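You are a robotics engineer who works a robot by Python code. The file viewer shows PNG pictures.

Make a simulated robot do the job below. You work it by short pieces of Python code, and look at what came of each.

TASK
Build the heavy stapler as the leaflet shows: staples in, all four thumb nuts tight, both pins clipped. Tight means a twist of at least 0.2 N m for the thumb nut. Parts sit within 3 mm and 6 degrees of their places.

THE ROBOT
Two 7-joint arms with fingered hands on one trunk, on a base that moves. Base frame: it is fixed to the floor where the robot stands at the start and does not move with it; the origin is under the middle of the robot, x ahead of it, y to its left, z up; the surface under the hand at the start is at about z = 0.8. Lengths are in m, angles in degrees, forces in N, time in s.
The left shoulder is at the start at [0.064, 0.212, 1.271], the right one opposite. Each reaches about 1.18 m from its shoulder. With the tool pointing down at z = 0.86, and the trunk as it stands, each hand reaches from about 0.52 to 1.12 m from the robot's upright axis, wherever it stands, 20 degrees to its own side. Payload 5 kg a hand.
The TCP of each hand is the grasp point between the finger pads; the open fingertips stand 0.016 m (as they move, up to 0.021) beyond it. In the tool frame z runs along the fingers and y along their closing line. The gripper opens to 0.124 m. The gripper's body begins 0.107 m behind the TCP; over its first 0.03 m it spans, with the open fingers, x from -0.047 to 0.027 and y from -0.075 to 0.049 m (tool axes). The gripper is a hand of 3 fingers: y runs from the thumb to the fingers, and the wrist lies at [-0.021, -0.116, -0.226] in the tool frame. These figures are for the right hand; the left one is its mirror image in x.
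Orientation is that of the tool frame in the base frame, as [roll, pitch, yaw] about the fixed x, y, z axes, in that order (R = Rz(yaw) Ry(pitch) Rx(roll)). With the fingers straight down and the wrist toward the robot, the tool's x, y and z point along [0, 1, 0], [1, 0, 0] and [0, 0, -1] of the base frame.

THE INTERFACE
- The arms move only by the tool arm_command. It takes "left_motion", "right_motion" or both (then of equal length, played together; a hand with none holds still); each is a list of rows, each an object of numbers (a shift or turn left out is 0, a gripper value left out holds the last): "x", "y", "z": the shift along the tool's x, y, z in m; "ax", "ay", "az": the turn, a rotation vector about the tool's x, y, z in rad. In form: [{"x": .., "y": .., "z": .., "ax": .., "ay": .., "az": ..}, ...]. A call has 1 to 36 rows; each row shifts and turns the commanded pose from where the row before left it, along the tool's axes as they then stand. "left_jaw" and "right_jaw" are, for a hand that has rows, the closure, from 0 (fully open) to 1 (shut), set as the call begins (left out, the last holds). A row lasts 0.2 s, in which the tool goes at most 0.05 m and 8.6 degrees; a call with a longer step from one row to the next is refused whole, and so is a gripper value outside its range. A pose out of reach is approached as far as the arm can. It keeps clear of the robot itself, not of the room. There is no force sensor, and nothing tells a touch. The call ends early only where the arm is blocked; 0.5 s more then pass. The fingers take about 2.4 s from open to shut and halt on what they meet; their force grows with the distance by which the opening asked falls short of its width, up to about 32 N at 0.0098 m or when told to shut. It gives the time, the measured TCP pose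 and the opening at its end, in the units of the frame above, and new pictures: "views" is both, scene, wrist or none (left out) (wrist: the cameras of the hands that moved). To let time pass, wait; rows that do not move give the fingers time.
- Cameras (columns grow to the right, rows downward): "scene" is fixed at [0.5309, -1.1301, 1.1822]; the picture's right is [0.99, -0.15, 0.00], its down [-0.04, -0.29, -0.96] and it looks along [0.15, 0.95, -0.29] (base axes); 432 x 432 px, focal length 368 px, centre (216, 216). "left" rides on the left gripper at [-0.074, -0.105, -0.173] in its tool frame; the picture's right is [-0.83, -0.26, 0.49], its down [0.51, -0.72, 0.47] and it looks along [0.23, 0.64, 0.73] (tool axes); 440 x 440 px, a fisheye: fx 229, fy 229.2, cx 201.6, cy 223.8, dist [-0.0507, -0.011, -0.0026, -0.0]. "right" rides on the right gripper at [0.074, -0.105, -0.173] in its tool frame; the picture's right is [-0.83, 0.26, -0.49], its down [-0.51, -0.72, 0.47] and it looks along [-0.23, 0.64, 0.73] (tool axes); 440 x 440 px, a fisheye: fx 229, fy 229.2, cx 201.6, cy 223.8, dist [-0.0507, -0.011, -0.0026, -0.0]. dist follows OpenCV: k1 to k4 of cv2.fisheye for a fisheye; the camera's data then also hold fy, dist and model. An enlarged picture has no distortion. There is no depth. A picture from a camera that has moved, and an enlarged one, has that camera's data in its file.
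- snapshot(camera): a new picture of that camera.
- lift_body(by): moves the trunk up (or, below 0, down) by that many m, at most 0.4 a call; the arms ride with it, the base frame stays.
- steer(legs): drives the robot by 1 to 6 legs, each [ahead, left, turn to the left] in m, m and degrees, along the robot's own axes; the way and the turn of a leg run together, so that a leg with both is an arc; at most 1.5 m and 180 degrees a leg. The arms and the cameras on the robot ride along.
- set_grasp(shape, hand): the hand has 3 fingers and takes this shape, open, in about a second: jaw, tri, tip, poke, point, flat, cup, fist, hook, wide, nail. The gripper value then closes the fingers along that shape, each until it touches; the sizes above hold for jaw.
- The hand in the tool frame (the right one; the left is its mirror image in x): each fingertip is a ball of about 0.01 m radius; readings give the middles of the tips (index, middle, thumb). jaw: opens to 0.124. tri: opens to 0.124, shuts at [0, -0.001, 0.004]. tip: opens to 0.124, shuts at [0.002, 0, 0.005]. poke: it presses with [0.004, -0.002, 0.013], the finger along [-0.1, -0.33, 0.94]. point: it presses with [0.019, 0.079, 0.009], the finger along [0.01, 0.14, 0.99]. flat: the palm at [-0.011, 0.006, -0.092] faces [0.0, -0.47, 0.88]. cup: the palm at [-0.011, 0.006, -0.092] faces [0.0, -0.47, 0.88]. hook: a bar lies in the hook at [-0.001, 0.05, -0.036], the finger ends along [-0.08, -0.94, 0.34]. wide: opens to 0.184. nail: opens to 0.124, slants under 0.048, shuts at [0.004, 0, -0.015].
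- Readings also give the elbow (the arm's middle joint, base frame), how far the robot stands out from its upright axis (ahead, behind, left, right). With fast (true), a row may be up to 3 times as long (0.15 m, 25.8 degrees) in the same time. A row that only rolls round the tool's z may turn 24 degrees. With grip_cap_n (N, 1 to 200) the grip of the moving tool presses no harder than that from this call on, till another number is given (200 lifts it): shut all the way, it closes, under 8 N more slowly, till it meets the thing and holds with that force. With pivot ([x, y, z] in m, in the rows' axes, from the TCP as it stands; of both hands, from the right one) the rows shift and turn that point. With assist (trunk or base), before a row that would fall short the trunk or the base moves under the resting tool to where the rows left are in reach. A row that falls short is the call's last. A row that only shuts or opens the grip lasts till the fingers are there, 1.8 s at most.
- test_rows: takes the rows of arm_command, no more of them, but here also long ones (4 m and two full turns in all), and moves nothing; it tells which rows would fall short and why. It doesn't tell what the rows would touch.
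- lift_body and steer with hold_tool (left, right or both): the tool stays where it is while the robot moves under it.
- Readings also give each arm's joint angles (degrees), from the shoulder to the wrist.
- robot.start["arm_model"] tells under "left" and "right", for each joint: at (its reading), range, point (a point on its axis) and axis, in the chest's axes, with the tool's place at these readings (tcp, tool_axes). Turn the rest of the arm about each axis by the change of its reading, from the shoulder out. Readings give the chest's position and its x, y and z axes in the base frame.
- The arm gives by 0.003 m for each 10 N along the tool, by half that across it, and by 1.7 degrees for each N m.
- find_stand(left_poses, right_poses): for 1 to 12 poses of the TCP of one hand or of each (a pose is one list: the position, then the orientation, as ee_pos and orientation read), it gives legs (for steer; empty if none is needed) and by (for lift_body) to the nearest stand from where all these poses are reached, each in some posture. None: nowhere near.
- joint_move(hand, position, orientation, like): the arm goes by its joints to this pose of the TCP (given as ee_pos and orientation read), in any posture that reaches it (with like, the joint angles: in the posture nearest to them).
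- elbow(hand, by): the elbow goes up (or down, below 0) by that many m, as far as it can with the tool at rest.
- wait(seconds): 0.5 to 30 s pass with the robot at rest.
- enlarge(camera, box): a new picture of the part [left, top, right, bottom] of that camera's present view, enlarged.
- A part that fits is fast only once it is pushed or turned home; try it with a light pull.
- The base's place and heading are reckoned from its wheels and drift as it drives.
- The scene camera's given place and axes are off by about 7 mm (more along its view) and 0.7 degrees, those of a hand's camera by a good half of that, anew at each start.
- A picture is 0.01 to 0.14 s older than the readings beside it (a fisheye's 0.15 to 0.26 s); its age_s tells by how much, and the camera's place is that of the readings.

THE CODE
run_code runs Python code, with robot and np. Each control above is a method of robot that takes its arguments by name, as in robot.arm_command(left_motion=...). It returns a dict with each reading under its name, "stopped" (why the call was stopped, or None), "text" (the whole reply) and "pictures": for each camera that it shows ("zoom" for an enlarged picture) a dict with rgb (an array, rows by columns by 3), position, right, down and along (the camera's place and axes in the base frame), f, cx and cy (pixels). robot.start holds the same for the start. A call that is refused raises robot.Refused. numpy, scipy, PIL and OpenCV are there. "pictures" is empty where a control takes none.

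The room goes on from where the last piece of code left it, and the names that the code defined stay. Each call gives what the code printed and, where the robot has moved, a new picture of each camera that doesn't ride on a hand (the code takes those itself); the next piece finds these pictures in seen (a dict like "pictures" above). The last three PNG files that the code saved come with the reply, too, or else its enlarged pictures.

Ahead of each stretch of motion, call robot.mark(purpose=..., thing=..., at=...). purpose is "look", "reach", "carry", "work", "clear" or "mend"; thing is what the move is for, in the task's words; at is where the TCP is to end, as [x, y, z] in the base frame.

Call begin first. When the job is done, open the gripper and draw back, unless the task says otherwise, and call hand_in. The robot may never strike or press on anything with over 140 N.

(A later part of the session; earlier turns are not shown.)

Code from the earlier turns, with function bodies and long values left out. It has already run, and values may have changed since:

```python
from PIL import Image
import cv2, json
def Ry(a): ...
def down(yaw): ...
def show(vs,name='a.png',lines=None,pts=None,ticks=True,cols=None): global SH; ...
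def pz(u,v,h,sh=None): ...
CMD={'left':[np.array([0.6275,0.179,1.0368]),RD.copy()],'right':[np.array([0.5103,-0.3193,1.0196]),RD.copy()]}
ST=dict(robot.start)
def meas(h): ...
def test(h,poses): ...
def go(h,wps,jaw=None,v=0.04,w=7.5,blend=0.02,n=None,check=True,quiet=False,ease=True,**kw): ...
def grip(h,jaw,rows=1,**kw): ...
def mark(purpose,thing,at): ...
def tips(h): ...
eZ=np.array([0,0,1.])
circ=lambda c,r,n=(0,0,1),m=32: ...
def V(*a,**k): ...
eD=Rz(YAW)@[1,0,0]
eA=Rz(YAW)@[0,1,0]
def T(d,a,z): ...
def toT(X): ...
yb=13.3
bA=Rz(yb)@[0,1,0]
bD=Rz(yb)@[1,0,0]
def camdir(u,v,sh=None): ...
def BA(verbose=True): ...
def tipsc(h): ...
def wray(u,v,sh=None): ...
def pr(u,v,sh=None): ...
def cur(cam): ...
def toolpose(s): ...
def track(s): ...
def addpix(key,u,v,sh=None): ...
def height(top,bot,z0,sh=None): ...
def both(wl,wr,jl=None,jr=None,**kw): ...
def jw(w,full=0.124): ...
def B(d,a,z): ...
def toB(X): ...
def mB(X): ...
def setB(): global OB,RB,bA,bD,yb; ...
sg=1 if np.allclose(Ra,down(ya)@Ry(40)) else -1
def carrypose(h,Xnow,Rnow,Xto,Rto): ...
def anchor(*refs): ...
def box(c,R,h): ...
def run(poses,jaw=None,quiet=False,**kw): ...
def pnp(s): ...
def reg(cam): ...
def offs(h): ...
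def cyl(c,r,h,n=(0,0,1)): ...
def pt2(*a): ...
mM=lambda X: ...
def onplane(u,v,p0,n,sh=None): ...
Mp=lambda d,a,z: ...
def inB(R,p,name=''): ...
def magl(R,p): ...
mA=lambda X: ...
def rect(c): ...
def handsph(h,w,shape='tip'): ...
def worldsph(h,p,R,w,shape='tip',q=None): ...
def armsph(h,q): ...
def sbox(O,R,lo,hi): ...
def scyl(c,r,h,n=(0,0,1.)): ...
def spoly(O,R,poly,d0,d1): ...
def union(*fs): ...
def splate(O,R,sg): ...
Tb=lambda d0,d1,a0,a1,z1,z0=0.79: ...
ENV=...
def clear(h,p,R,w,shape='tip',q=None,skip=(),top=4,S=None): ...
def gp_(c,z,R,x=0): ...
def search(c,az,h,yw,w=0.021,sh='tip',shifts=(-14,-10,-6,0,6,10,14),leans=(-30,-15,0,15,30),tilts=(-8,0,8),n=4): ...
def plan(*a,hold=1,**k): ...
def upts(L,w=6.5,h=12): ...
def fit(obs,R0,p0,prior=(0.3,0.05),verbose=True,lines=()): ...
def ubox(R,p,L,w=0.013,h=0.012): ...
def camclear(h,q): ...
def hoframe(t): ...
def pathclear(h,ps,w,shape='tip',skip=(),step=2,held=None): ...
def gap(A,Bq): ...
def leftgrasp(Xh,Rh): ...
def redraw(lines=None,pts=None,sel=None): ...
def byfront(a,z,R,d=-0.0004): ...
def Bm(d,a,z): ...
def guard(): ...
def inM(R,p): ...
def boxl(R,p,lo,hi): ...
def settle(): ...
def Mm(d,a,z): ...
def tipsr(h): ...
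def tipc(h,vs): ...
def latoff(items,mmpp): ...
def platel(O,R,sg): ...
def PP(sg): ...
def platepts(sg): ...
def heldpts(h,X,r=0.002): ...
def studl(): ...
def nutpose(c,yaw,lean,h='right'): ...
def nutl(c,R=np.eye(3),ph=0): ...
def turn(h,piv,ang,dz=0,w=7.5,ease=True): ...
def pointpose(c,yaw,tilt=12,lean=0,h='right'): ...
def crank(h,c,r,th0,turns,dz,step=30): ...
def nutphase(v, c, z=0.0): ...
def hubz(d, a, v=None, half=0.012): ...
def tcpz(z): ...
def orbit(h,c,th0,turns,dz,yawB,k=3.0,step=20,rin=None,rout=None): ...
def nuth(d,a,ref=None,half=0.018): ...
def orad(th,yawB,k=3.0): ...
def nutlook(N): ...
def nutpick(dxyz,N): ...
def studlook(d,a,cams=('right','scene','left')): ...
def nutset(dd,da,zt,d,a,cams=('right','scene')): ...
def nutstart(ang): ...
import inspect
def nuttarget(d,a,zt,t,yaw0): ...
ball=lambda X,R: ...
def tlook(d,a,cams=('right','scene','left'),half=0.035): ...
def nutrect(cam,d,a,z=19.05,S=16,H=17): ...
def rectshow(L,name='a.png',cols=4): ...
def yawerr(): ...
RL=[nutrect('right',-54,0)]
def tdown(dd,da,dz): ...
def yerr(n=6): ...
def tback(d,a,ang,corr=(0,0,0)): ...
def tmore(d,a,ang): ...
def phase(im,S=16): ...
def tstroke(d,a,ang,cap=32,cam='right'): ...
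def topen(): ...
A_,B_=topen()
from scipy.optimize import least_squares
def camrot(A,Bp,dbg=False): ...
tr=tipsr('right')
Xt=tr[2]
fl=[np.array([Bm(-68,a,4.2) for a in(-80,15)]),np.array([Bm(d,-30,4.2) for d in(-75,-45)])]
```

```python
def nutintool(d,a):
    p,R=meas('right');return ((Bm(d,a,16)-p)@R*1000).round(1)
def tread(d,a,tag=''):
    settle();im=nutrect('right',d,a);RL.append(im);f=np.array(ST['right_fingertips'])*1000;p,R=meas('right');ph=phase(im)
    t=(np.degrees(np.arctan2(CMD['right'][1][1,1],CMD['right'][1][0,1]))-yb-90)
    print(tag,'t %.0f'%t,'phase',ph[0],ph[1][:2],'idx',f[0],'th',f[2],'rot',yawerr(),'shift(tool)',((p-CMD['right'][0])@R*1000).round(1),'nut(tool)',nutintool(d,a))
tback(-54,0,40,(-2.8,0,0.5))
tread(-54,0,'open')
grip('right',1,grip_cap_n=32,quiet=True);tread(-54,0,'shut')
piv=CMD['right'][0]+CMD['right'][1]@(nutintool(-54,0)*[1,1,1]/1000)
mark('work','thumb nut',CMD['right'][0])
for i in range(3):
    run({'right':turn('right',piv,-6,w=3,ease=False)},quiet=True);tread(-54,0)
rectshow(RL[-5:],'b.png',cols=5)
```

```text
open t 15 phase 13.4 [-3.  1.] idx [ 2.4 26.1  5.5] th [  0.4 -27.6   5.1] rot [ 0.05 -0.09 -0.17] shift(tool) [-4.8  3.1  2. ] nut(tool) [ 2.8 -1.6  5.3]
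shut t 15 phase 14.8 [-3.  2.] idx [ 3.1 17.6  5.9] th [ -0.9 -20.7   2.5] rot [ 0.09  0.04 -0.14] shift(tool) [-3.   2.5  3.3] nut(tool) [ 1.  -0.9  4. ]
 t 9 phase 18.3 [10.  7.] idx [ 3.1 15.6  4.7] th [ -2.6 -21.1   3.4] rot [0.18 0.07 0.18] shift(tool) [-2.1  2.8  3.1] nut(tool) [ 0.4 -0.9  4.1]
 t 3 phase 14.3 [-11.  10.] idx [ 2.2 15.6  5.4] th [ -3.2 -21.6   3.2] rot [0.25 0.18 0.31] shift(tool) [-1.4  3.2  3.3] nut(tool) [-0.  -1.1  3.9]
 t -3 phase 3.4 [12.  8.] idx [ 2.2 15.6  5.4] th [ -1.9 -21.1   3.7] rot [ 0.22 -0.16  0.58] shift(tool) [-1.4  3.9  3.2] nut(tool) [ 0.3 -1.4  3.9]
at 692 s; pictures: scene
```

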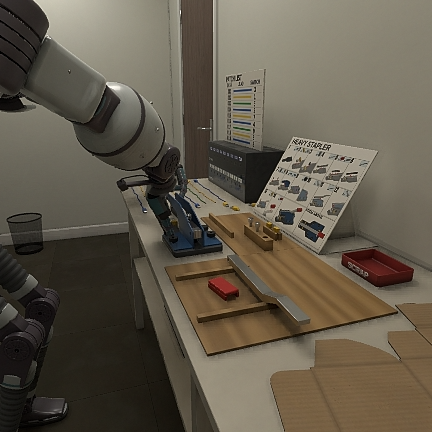

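View /b.png

```text
The path /b.png does not exist. Please provide a valid path.
```

```python
L=[]
for im in RL[-5:]:
    ph,(cx,cy,r),_=phase(im);J=im.copy();t=np.radians(ph+30*np.arange(13));R_=r/np.cos(np.radians(15))+8
    cv2.polylines(J,[np.c_[272+cx+R_*np.cos(t),272+cy-R_*np.sin(t)].round().astype(np.int32)],False,(0,255,0),1,cv2.LINE_AA);L.append(J)
rectshow(L,'a.png',cols=3)
```

```text
at 692 s; pictures: a.png
```

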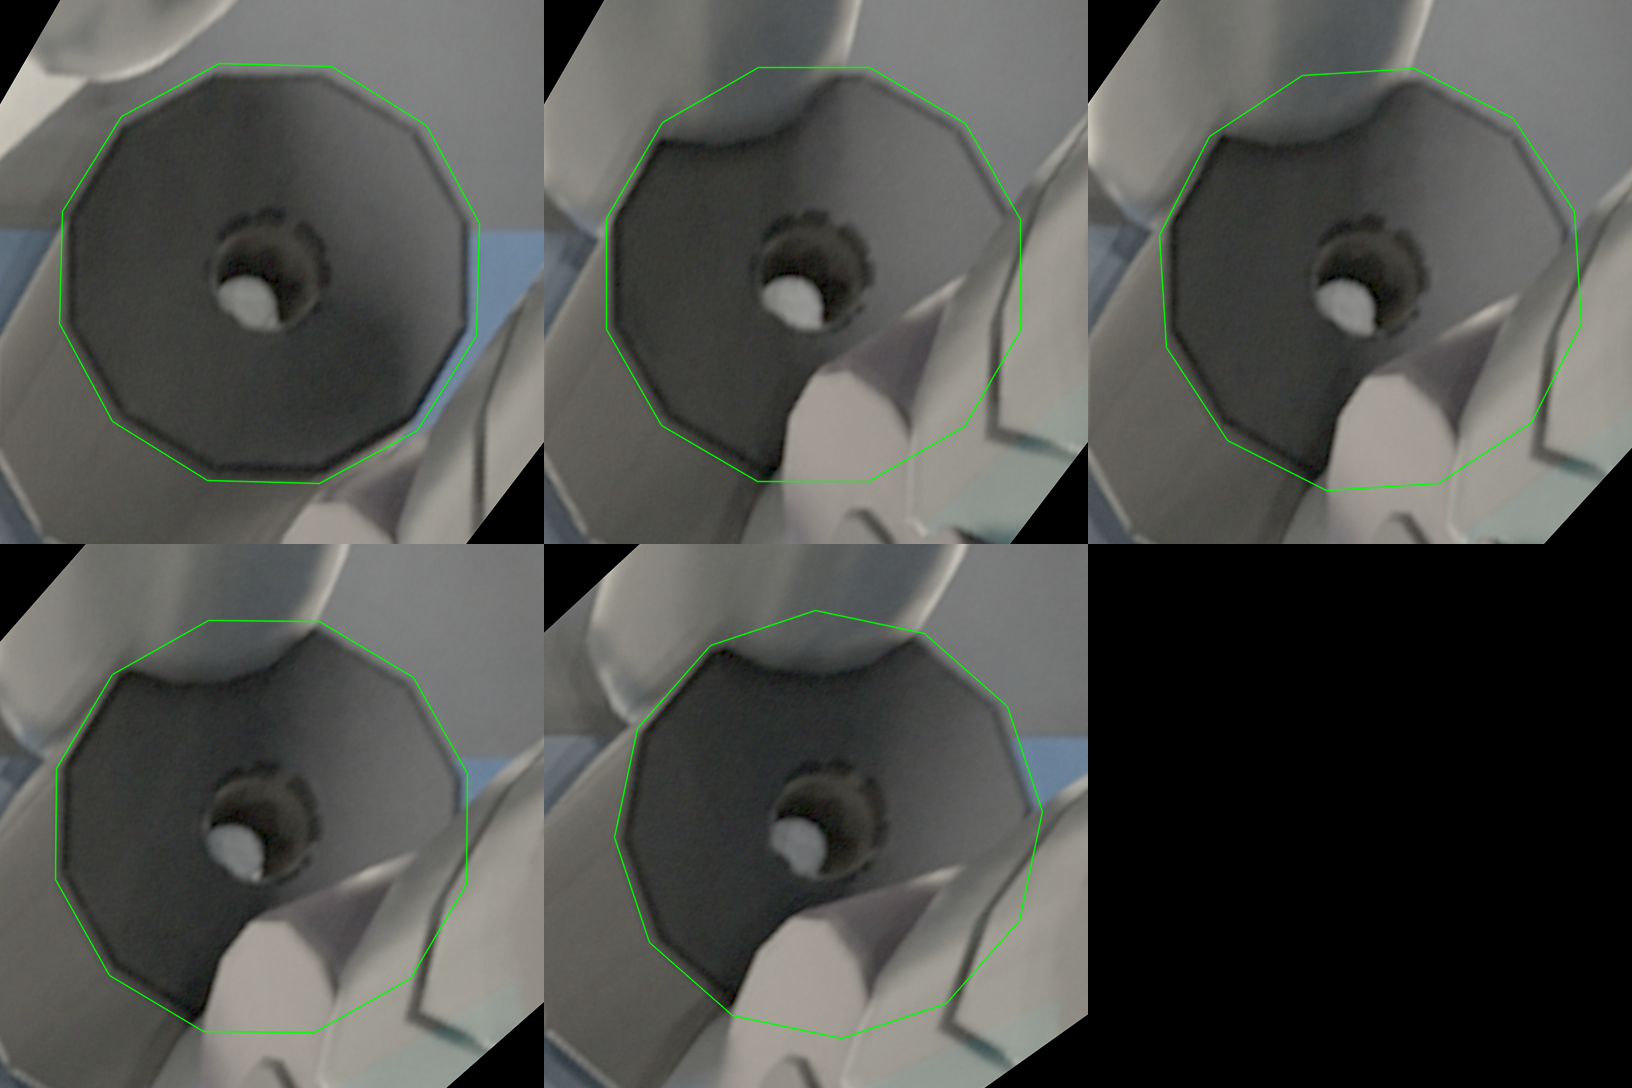

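```python
A_,B_=topen();tread(-54,0,'open')
```

```text
spring-back [ 0.22 -0.16  0.58] [ 0.15 -0.28  0.16] cam (array([-0.02, -0.06, -0.5 ]), array([-1.6,  1.1, -0.1]), 202, array([0.008, 0.007, 0.01 ]), np.float64(0.35)) [0.0012, 0.0276, 0.0045] [-0.0006, -0.0279, 0.0029]
open t -3 phase 4.1 [-5. 10.] idx [ 1.2 27.6  4.5] th [ -0.6 -27.9   2.9] rot [ 0.15 -0.28  0.16] shift(tool) [-1.3  3.8  3.1] nut(tool) [ 0.3 -1.3  3.9]
at 694 s; pictures: scene, 5311_zoom.png
```

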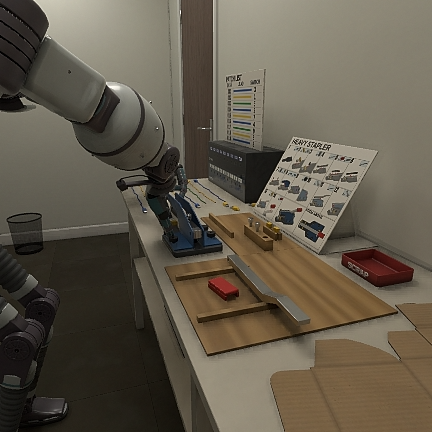

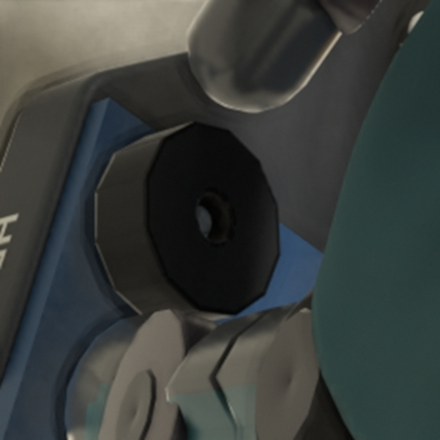

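```python
def ttwist(d,a,ang,w=4,corr=(0,0,0)):
    piv=CMD['right'][0]+CMD['right'][1]@(nutintool(d,a)/1000)
    mark('work','thumb nut',CMD['right'][0])
    ps=turn('right',piv,ang,w=w);n=len(ps);c=(corr[0]*bD+corr[1]*bA+corr[2]*eZ)/1000
    ps=[(p+c*(i+1)/n,R) for i,(p,R) in enumerate(ps)]
    run({'right':ps},quiet=True);tread(d,a,'twisted')
grip('right',1,grip_cap_n=32,quiet=True);tread(-54,0,'shut')
ttwist(-54,0,-20)
A_,B_=topen();tread(-54,0,'open')
rectshow(RL[-3:],'a.png')
```

```text
shut t -3 phase 1.0 [ 40. -19.] idx [ 2.7 16.   4.7] th [ -0.8 -22.    3. ] rot [ 0.22 -0.16  0.28] shift(tool) [-1.4  4.4  1.9] nut(tool) [ 0.3 -1.8  5.1]
twisted t -23 phase 8.4 [-8.  3.] idx [ 5.1 13.4  3.9] th [  1.7 -21.5   2.6] rot [0.56 0.41 0.26] shift(tool) [3.  5.8 0.1] nut(tool) [-2.6 -3.   6.6]
spring-back [0.56 0.41 0.26] [0.42 0.13 0.04] cam (array([-0.09, -0.22, -0.35]), array([ 2.3, -0.1,  0.6]), 232, array([0.007, 0.011, 0.008]), np.float64(0.49)) [0.0011, 0.0275, 0.005] [-0.0002, -0.028, 0.0031]
open t -23 phase 4.3 [-9.  4.] idx [ 1.1 27.5  5. ] th [ -0.2 -28.    3.1] rot [0.42 0.13 0.04] shift(tool) [0.1 4.7 2.1] nut(tool) [ 0.4 -1.8  4.6]
at 702 s; pictures: scene, a.png
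```

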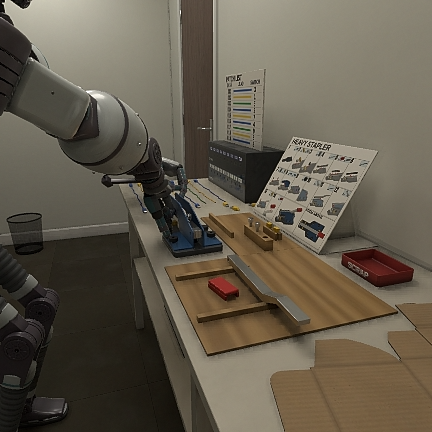

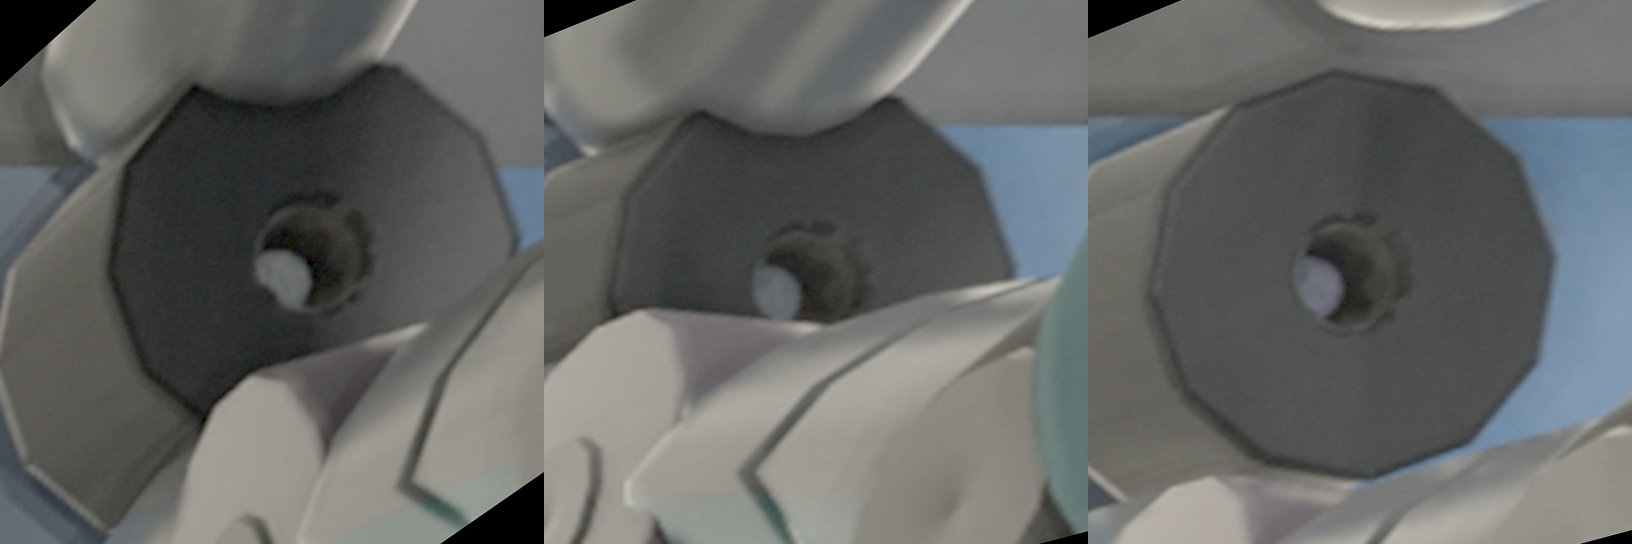

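```python
def tgoto(d,a,t,lean,via=None,hz=0.021):
    p0,R0=CMD['right'];err=meas('right')[0]-p0
    R=down(yb+90+t)@Ry(sg*lean);p=Bm(d,a,16)-R@np.array([0.0007,-0.0016,0.0043])-err
    mark('reach','thumb nut',p)
    wps=[(p0+hz*eZ,None,0.015)]+(via or [])+[(p+hz*eZ,R,0.03),(p+0.008*eZ,R,0.008)]
    ps=plan('right',wps,0.04,7.5,0.008,None);pathclear('right',ps,0.034,step=1);assert test('right',ps)
    run({'right':ps},quiet=True)
def tcentre(d,a):
    settle();reg('right');p,R=toolpose(cur('right'));pm_,Rm_=meas('right')
    im=nutrect('right',d,a);ph=phase(im);RL.append(im)
    want=np.array([0.0007,-0.0016,0.0043])
    e1=Bm(d,a,16)-R@want-p;e2=Bm(d,a,16)-Rm_@want-pm_
    seen_=(ph[1][0]*bD-ph[1][1]*bA)/16000
    print('cam',(e1@RB*1000).round(1),'meas',(e2@RB*1000).round(1),'seen offset',(seen_@RB*1000).round(1),'phase',ph)
    return e1,e2,seen_
tgoto(-54,-58,25,15)
e1,e2,s_=tcentre(-54,-58)
print([nuth(d,a)[1:] for d,a in[(-54,0),(-54,-58),(54.2,0),(54.2,-58)]])
tr=tipsr('right');show([V(c,Bm(-54,-58,20),0.04,640) for c in('right','scene','left')],'a.png',lines=nutl(Bm(-54,-58,19.05))+nutl(Bm(-54,0,19.05)),pts=tr[[0,2]])
```

```text
right 12 rows; ik err 0.0 end q [ 75.  63. -67. 112. 107. -69. -95.] cam 36 [('nutB', (1.6, 0)), ('nutA', (4.7, 10)), ('plateA', (10.1, 0)), ('base', (13.3, 4))]
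right leaf pts 49 true-cmd mm [ 2.   5.2 -1. ] deg [ 0.29  0.06 -0.3 ]
cam [-0.8 -0.5 -9. ] meas [-1.   0.8 -8.1] seen offset [-0.2 -0.1  0. ] phase (np.float64(27.7), array([ -4.,   2., 200.]), -134)
[(19.35, 22.6), (17.85, 20.25), (18.15, 20.05), (18.1, 20.1)]
at 705 s; pictures: scene, a.png
```

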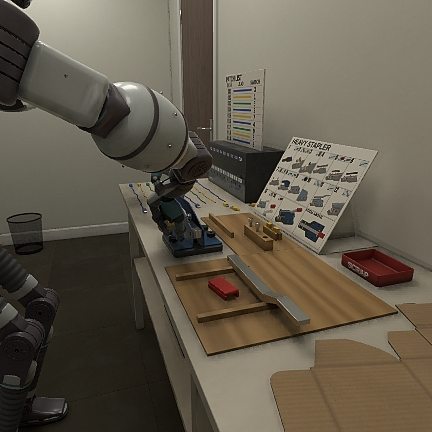

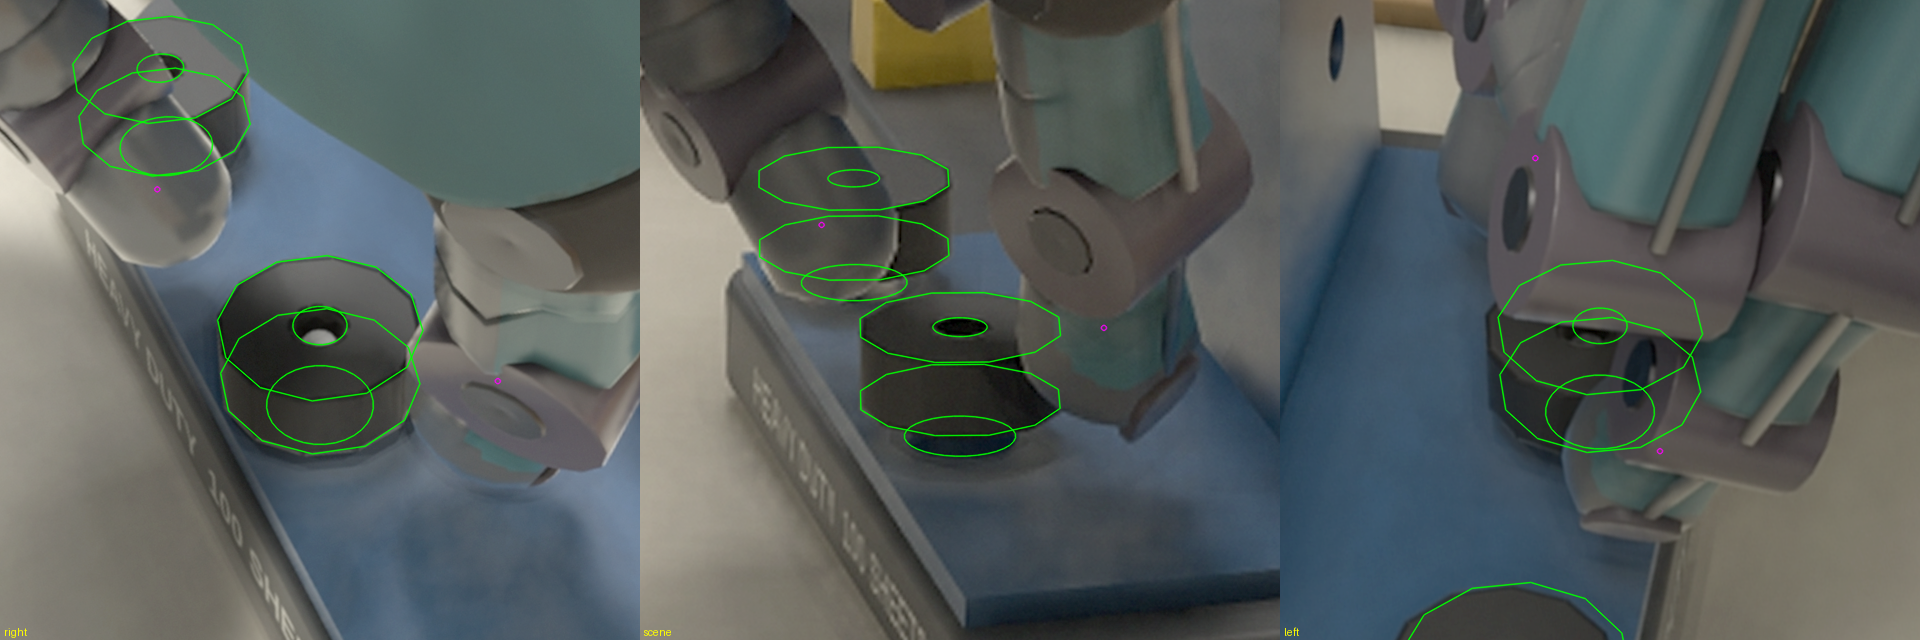

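```python
def tenter(e):
    go('right',[(CMD['right'][0]+e,None,0.005)],blend=0,quiet=True)
tenter((e1+e2)/2+s_/2)
grip('right',1,grip_cap_n=32,quiet=True);tread(-54,-58,'shut')
ttwist(-54,-58,-45,w=5)
A_,B_=topen();tread(-54,-58,'open')
rectshow(RL[-4:],'a.png')
```

```text
shut t 25 phase 27.4 [-8. 33.] idx [ 4.1 13.8  6.1] th [ -0.3 -24.2   2.9] rot [ 0.46  0.35 -0.11] shift(tool) [-3.3  4.9  2.2] nut(tool) [-0.2 -4.3  4.7]
twisted t -20 phase 8.7 [ 9. 12.] idx [4.5 6.6 4.8] th [ -8.6 -10.1  -0.2] rot [-0.17  0.22 -0.12] shift(tool) [ 6.2  5.2 -3. ] nut(tool) [-5.2 -3.3  8.7]
spring-back [-0.17  0.22 -0.12] [ 0.27 -0.14 -0.39] cam (array([ 0.47, -0.41, -0.23]), array([ 6.6, -1.7, -2.6]), 237, array([0.009, 0.011, 0.015]), np.float64(0.38)) [0.0023, 0.0189, 0.0051] [-0.0002, -0.0243, 0.0026]
open t -20 phase 4.9 [ 2. -3.] idx [ 1.5 26.5  4.8] th [ -0.1 -28.3   3.7] rot [ 0.27 -0.14 -0.29] shift(tool) [-0.6  4.3 -0.5] nut(tool) [ 1.6 -2.5  6.2]
at 713 s; pictures: scene
```

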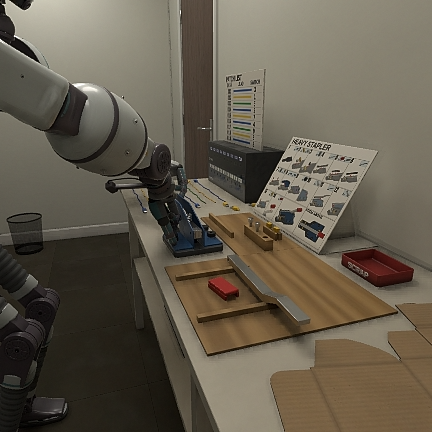

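```python
rectshow([cv2.resize(x,(400,400)) for x in RL[-4:]],'b.png')
print([nuth(d,a)[1:] for d,a in[(-54,0),(-54,-58),(54.2,0),(54.2,-58)]])
tr=tips('right');show([V('scene',Bm(-54,-58,20),0.04,640),V('scene',Bm(54,-58,20),0.04,640),V('right',Bm(-54,-58,20),0.04,640)],'a.png',lines=nutl(Bm(-54,-58,19.05))+nutl(Bm(-54,0,19.05))+nutl(Bm(54.2,-58,19.05))+nutl(Bm(54.2,0,19.05)),pts=tr[[0,2]])
```

```text
[(22.0, 25.95), (19.4, 21.9), (18.3, 20.1), (18.15, 20.2)]
at 713 s; pictures: b.png, a.png
```

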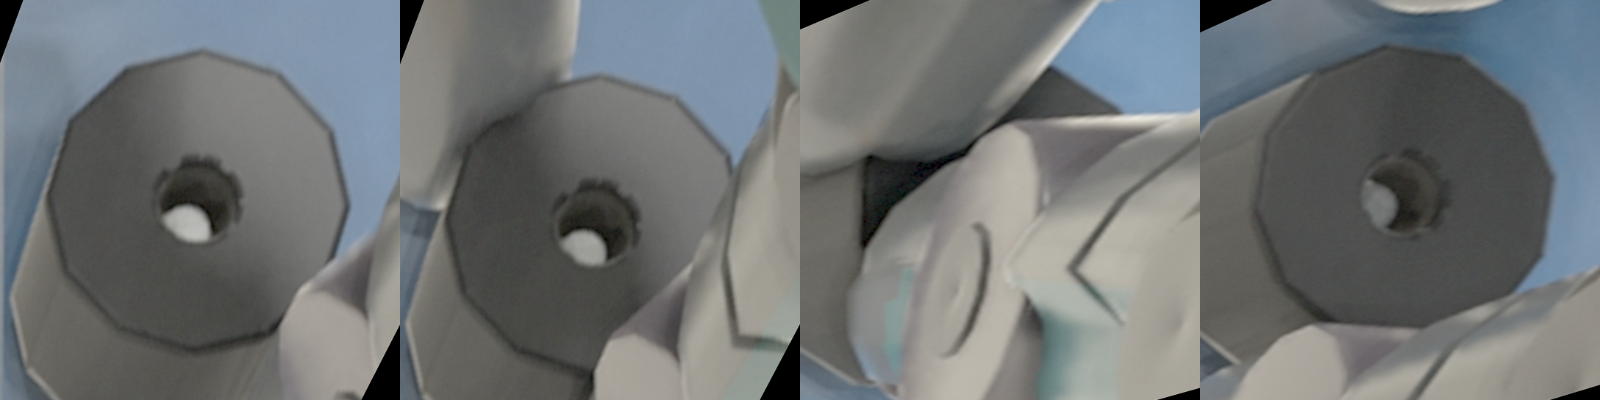

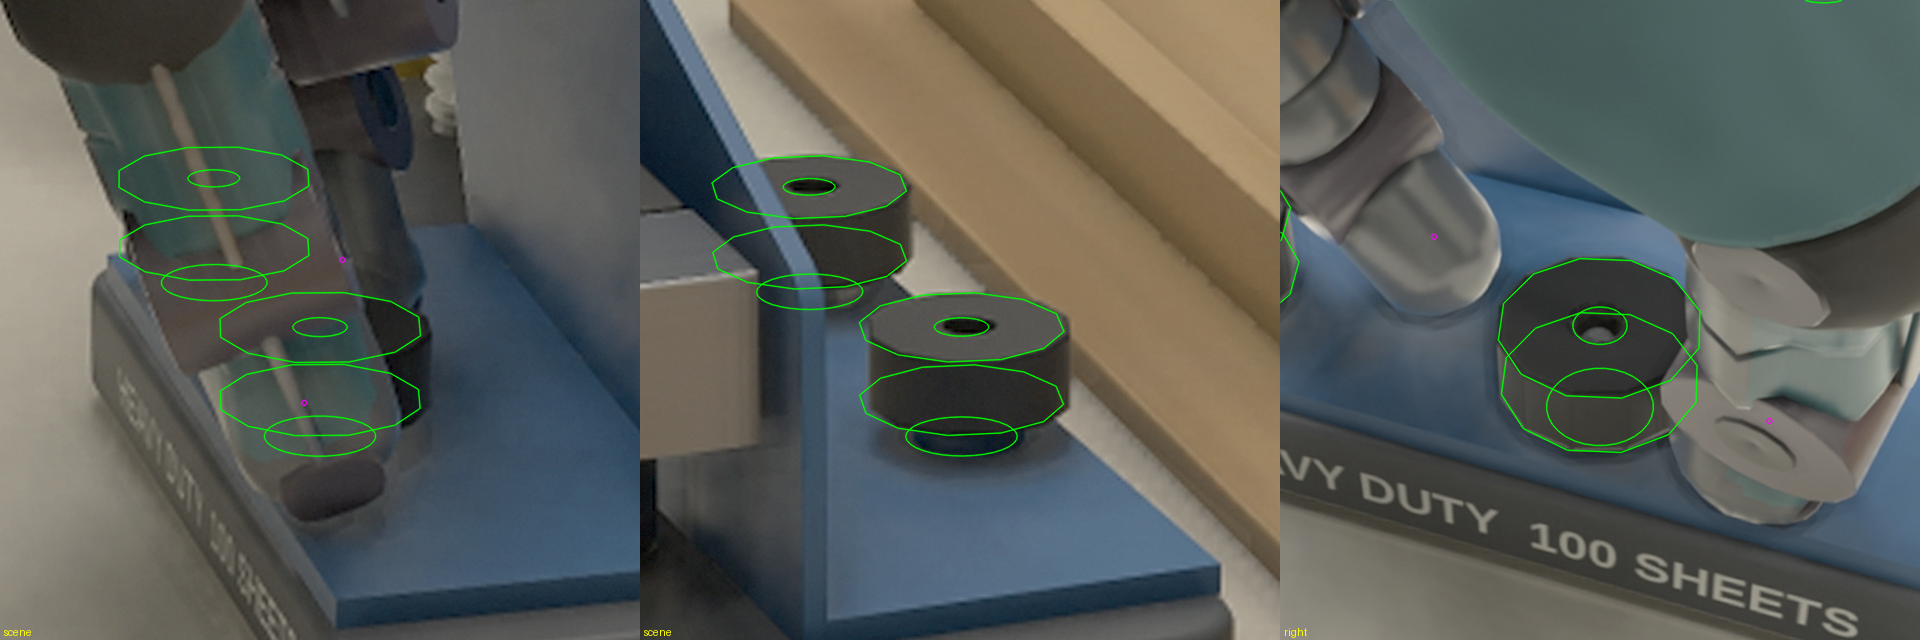

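```python
WANT=np.array([0.6,-2.0,4.0])
def tread(d,a,tag=''):
    global NT
    settle();im=nutrect('right',d,a);RL.append(im);f=np.array(ST['right_fingertips'])*1000;ph=phase(im)
    p,R=toolpose(cur('right'));X=Bm(d+ph[1][0]/16,a-ph[1][1]/16,16);NT=((X-p)@R*1000)
    t=(np.degrees(np.arctan2(CMD['right'][1][1,1],CMD['right'][1][0,1]))-yb-90)
    print(tag,'t %.0f'%t,'phase',ph[0],ph[2],'idx',f[0],'th',f[2],'rot',yawerr(),'shift(tool)',((meas('right')[0]-CMD['right'][0])@R*1000).round(1),'nut(tool)',NT.round(1))
def trecentre(ang):
    # turn about the nut with open fingers and take out the centring error on the way
    p,R=CMD['right'];piv=p+R@NT/1000;ps=turn('right',piv,ang,w=8) if ang else [(p,R)]*2;n=len(ps);e=(NT-WANT)/1000
    run({'right':[(q+Q@e*(i+1)/n,Q) for i,(q,Q) in enumerate(ps)]},quiet=True)
def ttwist(d,a,ang,w=4,ease=True):
    piv=CMD['right'][0]+CMD['right'][1]@(NT/1000)
    mark('work','thumb nut',CMD['right'][0])
    run({'right':turn('right',piv,ang,w=w,ease=ease)},quiet=True);tread(d,a,'twisted')
tread(-53,-58,'open')
trecentre(30);tread(-53,-58,'open')
```

```text
open t -20 phase 4.8 -138 idx [ 0.9 28.6  5.3] th [  0.  -27.5   2.1] rot [ 0.27 -0.14 -0.39] shift(tool) [-0.6  4.2 -0.2] nut(tool) [ 1.1 -3.5  4.7]
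open t 10 phase 6.2 -142 idx [ 0.6 27.5  4.6] th [  0.  -27.5   2.1] rot [ 0.2  -0.24 -0.24] shift(tool) [-4.8  3.3  0.6] nut(tool) [ 0.7 -2.6  5.5]
at 716 s; pictures: scene, 5426_zoom.png, 5433_zoom.png
```

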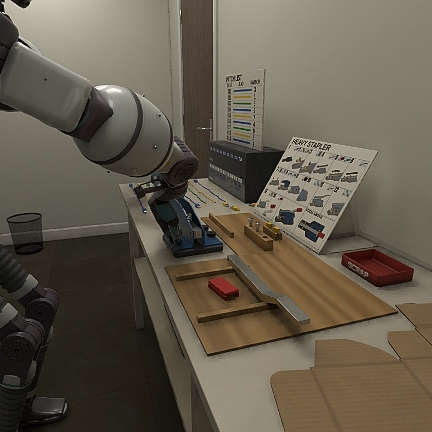

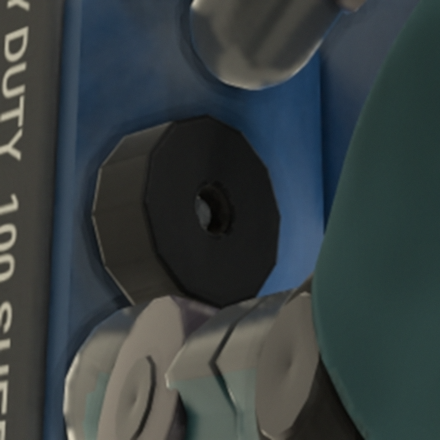

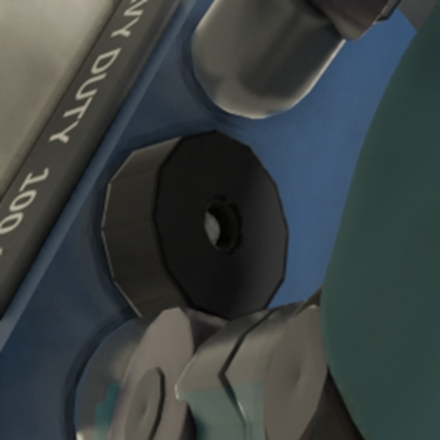

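```python
WANT=np.array([0.6,-2.0,3.7])
trecentre(0)
grip('right',1,grip_cap_n=32,quiet=True);tread(-53,-58,'shut')
ttwist(-53,-58,-12,ease=False)
rectshow([cv2.resize(x,(400,400)) for x in RL[-3:]],'a.png')
```

```text
shut t 10 phase 8.3 -122 idx [ 2.  16.9  6.5] th [ -0.5 -25.6   3.7] rot [0.52 0.   0.06] shift(tool) [-5.6  5.5 -1.2] nut(tool) [ 1.6 -4.2  5.5]
twisted t -2 phase 0.6 -46 idx [4.8 0.6 2.3] th [ 2.6 -9.   0.3] rot [ 0.08  0.63 -0.02] shift(tool) [3.3 4.1 1.2] nut(tool) [-4.3 -0.3  1.7]
at 720 s; pictures: scene, a.png
```

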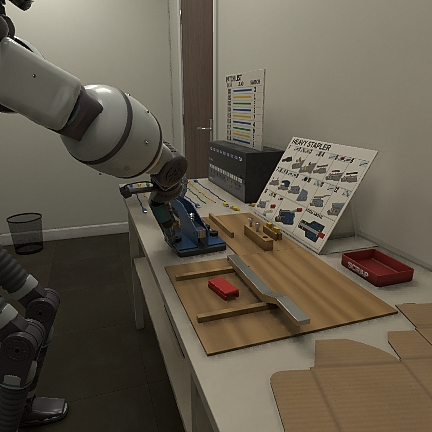

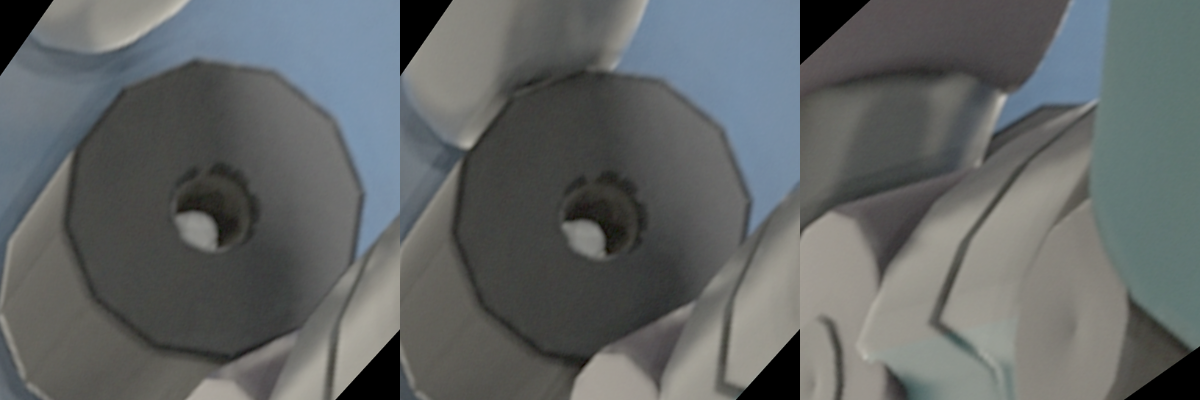

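```python
print([nuth(d,a)[1:] for d,a in[(-54,0),(-54,-58),(54.2,0),(54.2,-58)]])
tr=tips('right');print([mB(x) for x in tr],ST['left_gripper_width'],meas('left')[0]-CMD['left'][0])
show([V('scene',Bm(-54,-58,20),0.05,640),V('scene',Bm(54,-58,20),0.05,640),V('right',Bm(-54,-58,20),0.05,640),V('left',Bm(-54,-40,20),0.06,640),V('scene',Bm(0,100,60),0.07,640),V('left',Bm(0,130,70),0.05,640)],'a.png',lines=nutl(Bm(-54,-58,19.05))+nutl(Bm(-54,0,19.05))+nutl(Bm(54.2,-58,19.05))+nutl(Bm(54.2,0,19.05)),pts=tr[[0,2]])
```

```text
[(24.9, 25.95), (18.35, 19.25), (18.1, 20.5), (16.0, 17.25)]
[array([-62.4, -56.6,  13.8]), array([-63.8, -60.4,  88.8]), array([-61.1, -66.2,  16.3])] 0.033 [-0.0011  0.0003  0.0019]
at 720 s; pictures: a.png
```

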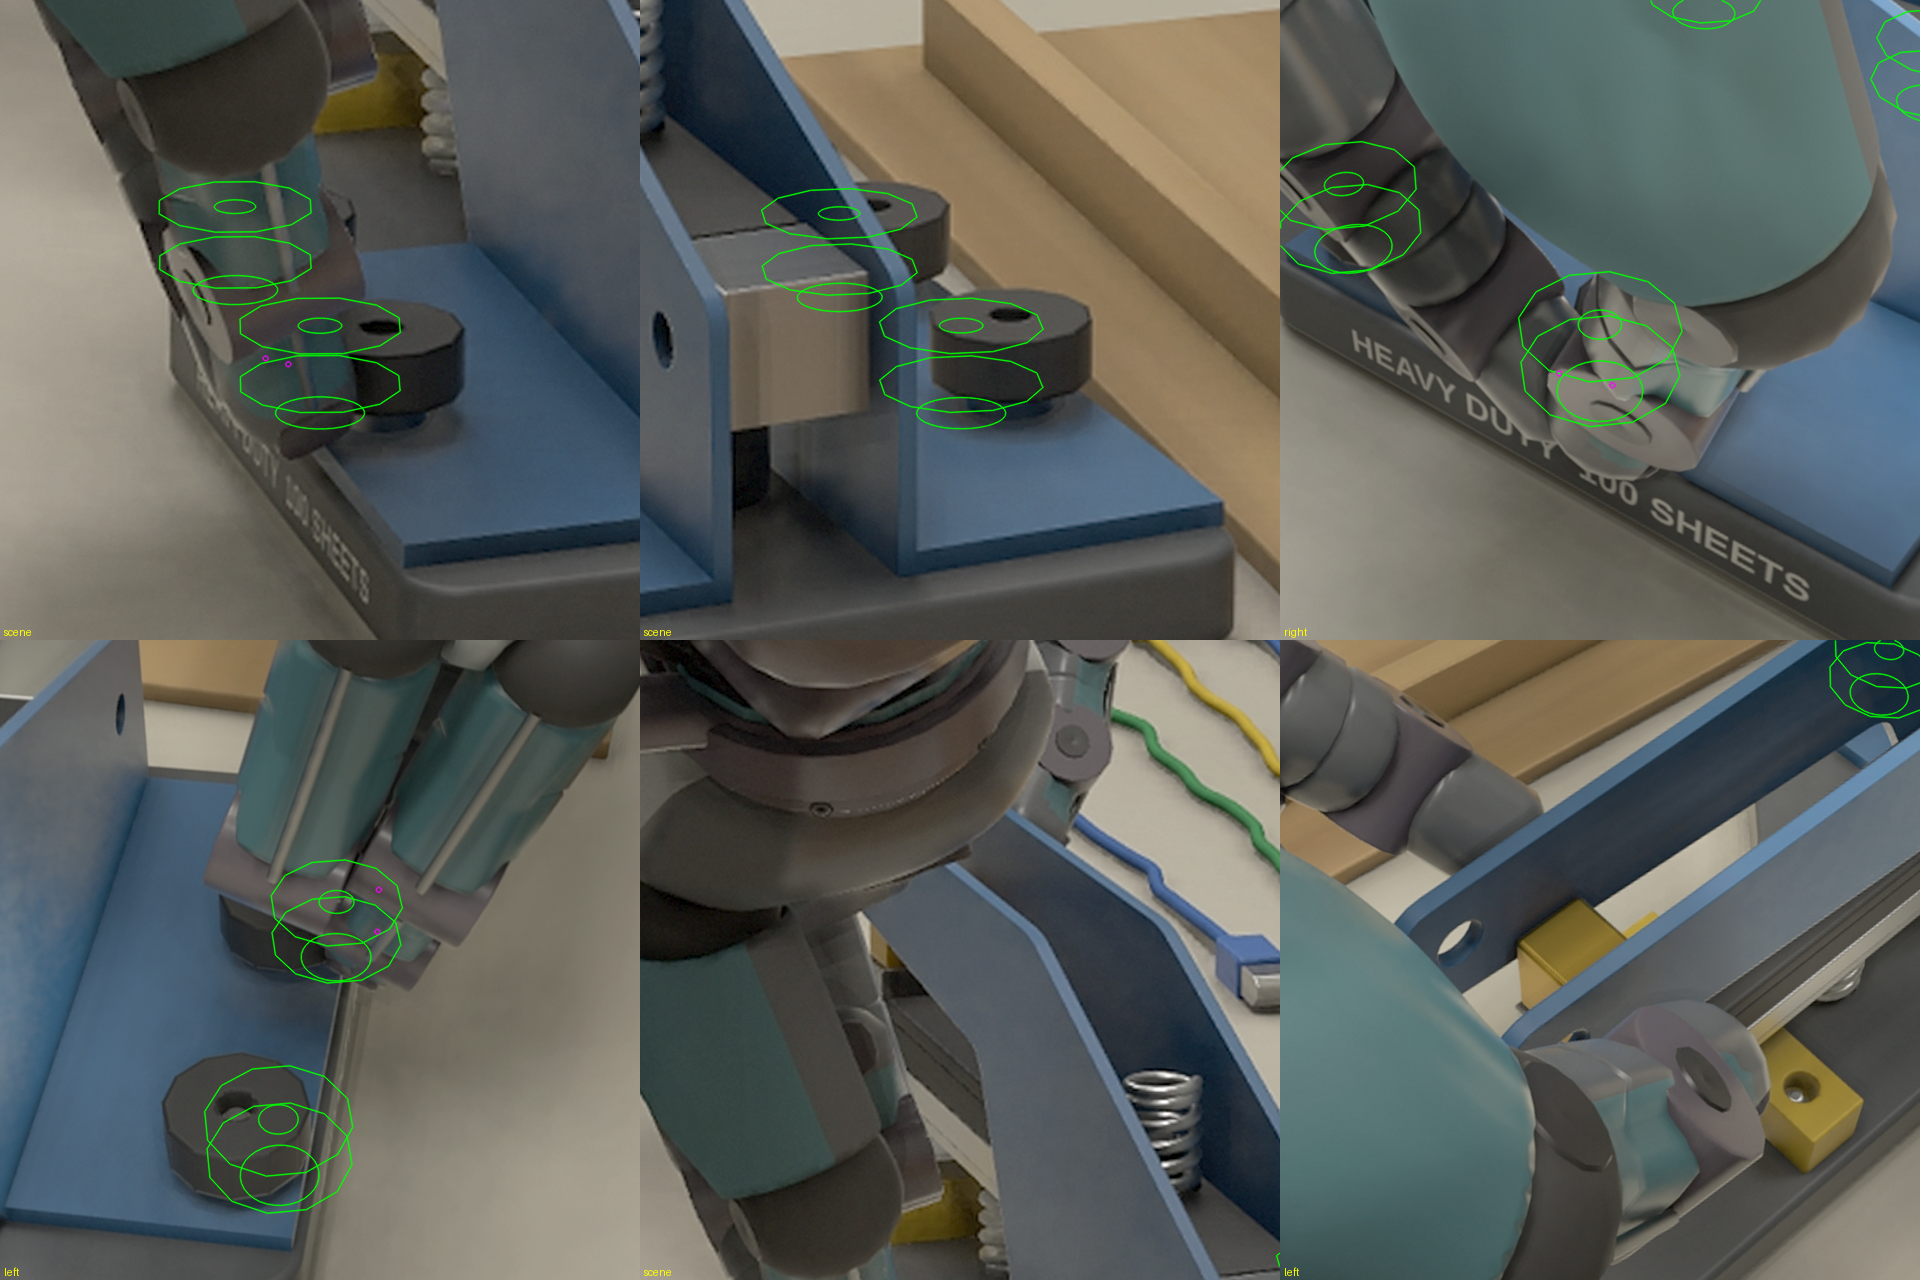

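```python
mark('mend','thumb nut',CMD['right'][0])
grip('right',jw(0.036),quiet=True)
go('right',[(CMD['right'][0]+0.004*eZ+0.007*bD,None,0.004)],blend=0,quiet=True)
settle();reg('right');print(ST['right_fingertips'],meas('right')[0]-CMD['right'][0])
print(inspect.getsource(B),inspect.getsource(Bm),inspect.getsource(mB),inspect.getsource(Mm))
show([V('scene',Bm(-46,-58,20),0.04,640),V('scene',Bm(60,-58,20),0.04,640),V('right',Bm(-46,-30,20),0.06,640),V('left',Bm(-48,-30,20),0.06,640),V('scene',Bm(0,140,60),0.05,640),V('left',Bm(0,130,70),0.05,640)],'a.png')
```

```text
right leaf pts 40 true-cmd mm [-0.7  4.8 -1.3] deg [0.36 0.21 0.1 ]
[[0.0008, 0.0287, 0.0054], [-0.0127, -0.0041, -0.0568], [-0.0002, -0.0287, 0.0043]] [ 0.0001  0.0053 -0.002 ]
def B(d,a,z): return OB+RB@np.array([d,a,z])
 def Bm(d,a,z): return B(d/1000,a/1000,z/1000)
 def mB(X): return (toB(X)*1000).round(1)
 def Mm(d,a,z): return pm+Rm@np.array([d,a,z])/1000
at 723 s; pictures: scene, a.png
```

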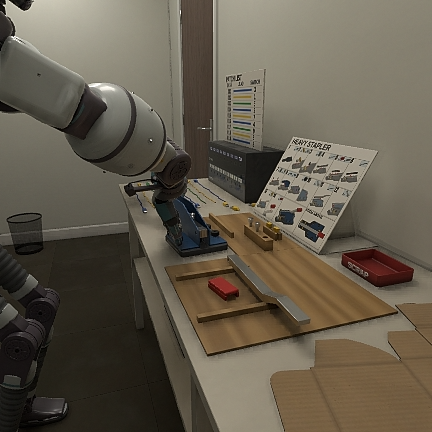

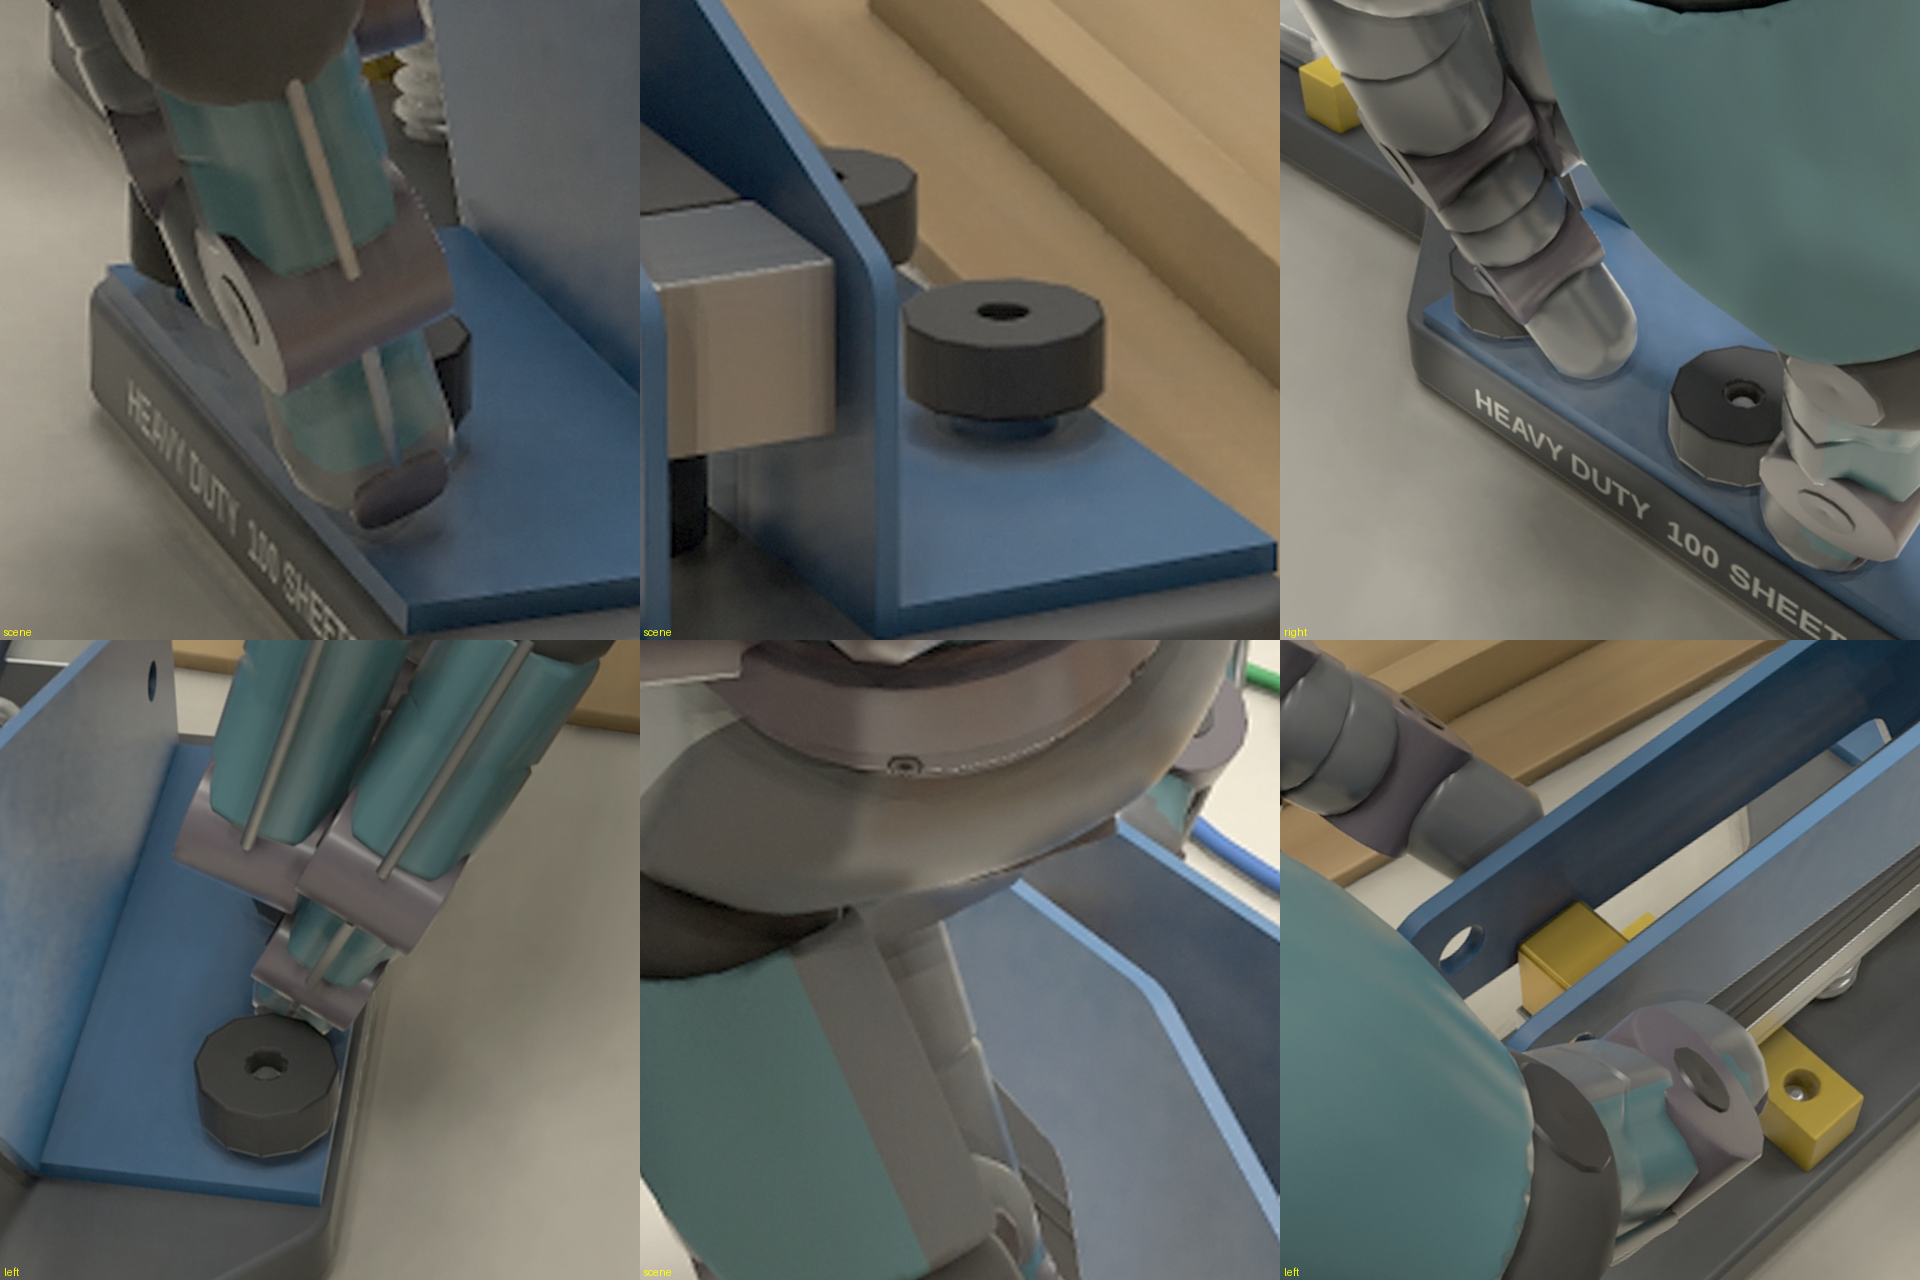

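```python
z19=Bm(0,0,19.05)[2];z4=Bm(0,0,4.2)[2]
print('far rear',mB(pz(1002,311,z19)),'near rear',mB(pz(1743,394,z19)),'near front (left cam)',mB(pz(266,1065,z19)))
print('corners',mB(pz(408,603,z4)),mB(pz(107,266,z4)),mB(pz(1274,543,z4)),'right cam front corner',mB(pz(1424,306,z4)))
print('tips',[mB(x) for x in tipsr('right')],[mB(x) for x in tips('right')],[mB(x) for x in tipsc('right')])
tr=tipsr('right')
print('nail bottom',mB(onplane(365,528,tr[2]-0.004*bA,bA)))
print({k:(v.__qualname__ if hasattr(v,'__qualname__') else v) for k,v in ENV.items()})
```

```text
far rear [ 67.1 -54.2  19.1] near rear [-41.  -61.3  19.1] near front (left cam) [-44.   -2.6  19.1]
corners [ -49.5 -113.5    4.2] [-57.6  10.6   4.2] [  83.  -105.4    4.2] right cam front corner [-56.5  12.4   4.2]
tips [array([-46.6, -28. ,  16.7]), array([-50.6, -61.1,  80. ]), array([-47.8, -85.4,  17.6])] [array([-45.7, -27.7,  15.9]), array([-49.7, -60.7,  79.3]), array([-46.9, -85.1,  16.9])] [array([-46.9, -32.9,  17.8]), array([-51.1, -65.6,  81.3]), array([-48.3, -90.3,  19.1])]
nail bottom [-48.4 -89.4   4.4]
{'table': 'sbox.<locals>.f', 'boardL': 'sbox.<locals>.f', 'boardR': 'sbox.<locals>.f', 'leaflet': 'sbox.<locals>.f', 'pinholder': 'sbox.<locals>.f', 'pin1': 'scyl.<locals>.f', 'pin2': 'scyl.<locals>.f', 'clipholder': 'sbox.<locals>.f', 'clip1': 'sbox.<locals>.f', 'clip2': 'sbox.<locals>.f', 'fence': 'sbox.<locals>.f', 'base': 'union.<locals>.<lambda>', 'mag': 'union.<locals>.<lambda>', 'batten1': 'sbox.<locals>.f', 'batten2': 'sbox.<locals>.f', 'grip': 'sbox.<locals>.f', 'lever': 'union.<locals>.<lambda>', 'cover': 'union.<locals>.<lambda>', 'spring2': 'scyl.<locals>.f', 'driver': 'sbox.<locals>.f', 'plateB': 'union.<locals>.<lambda>', 'plateA': 'union.<locals>.<lambda>', 'nutA': 'scyl.<locals>.f',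 'nutB': 'scyl.<locals>.f', 'nutC': 'scyl.<locals>.f', 'nutD': 'scyl.<locals>.f'}
at 723 s; pictures: none, as the robot has not moved
```

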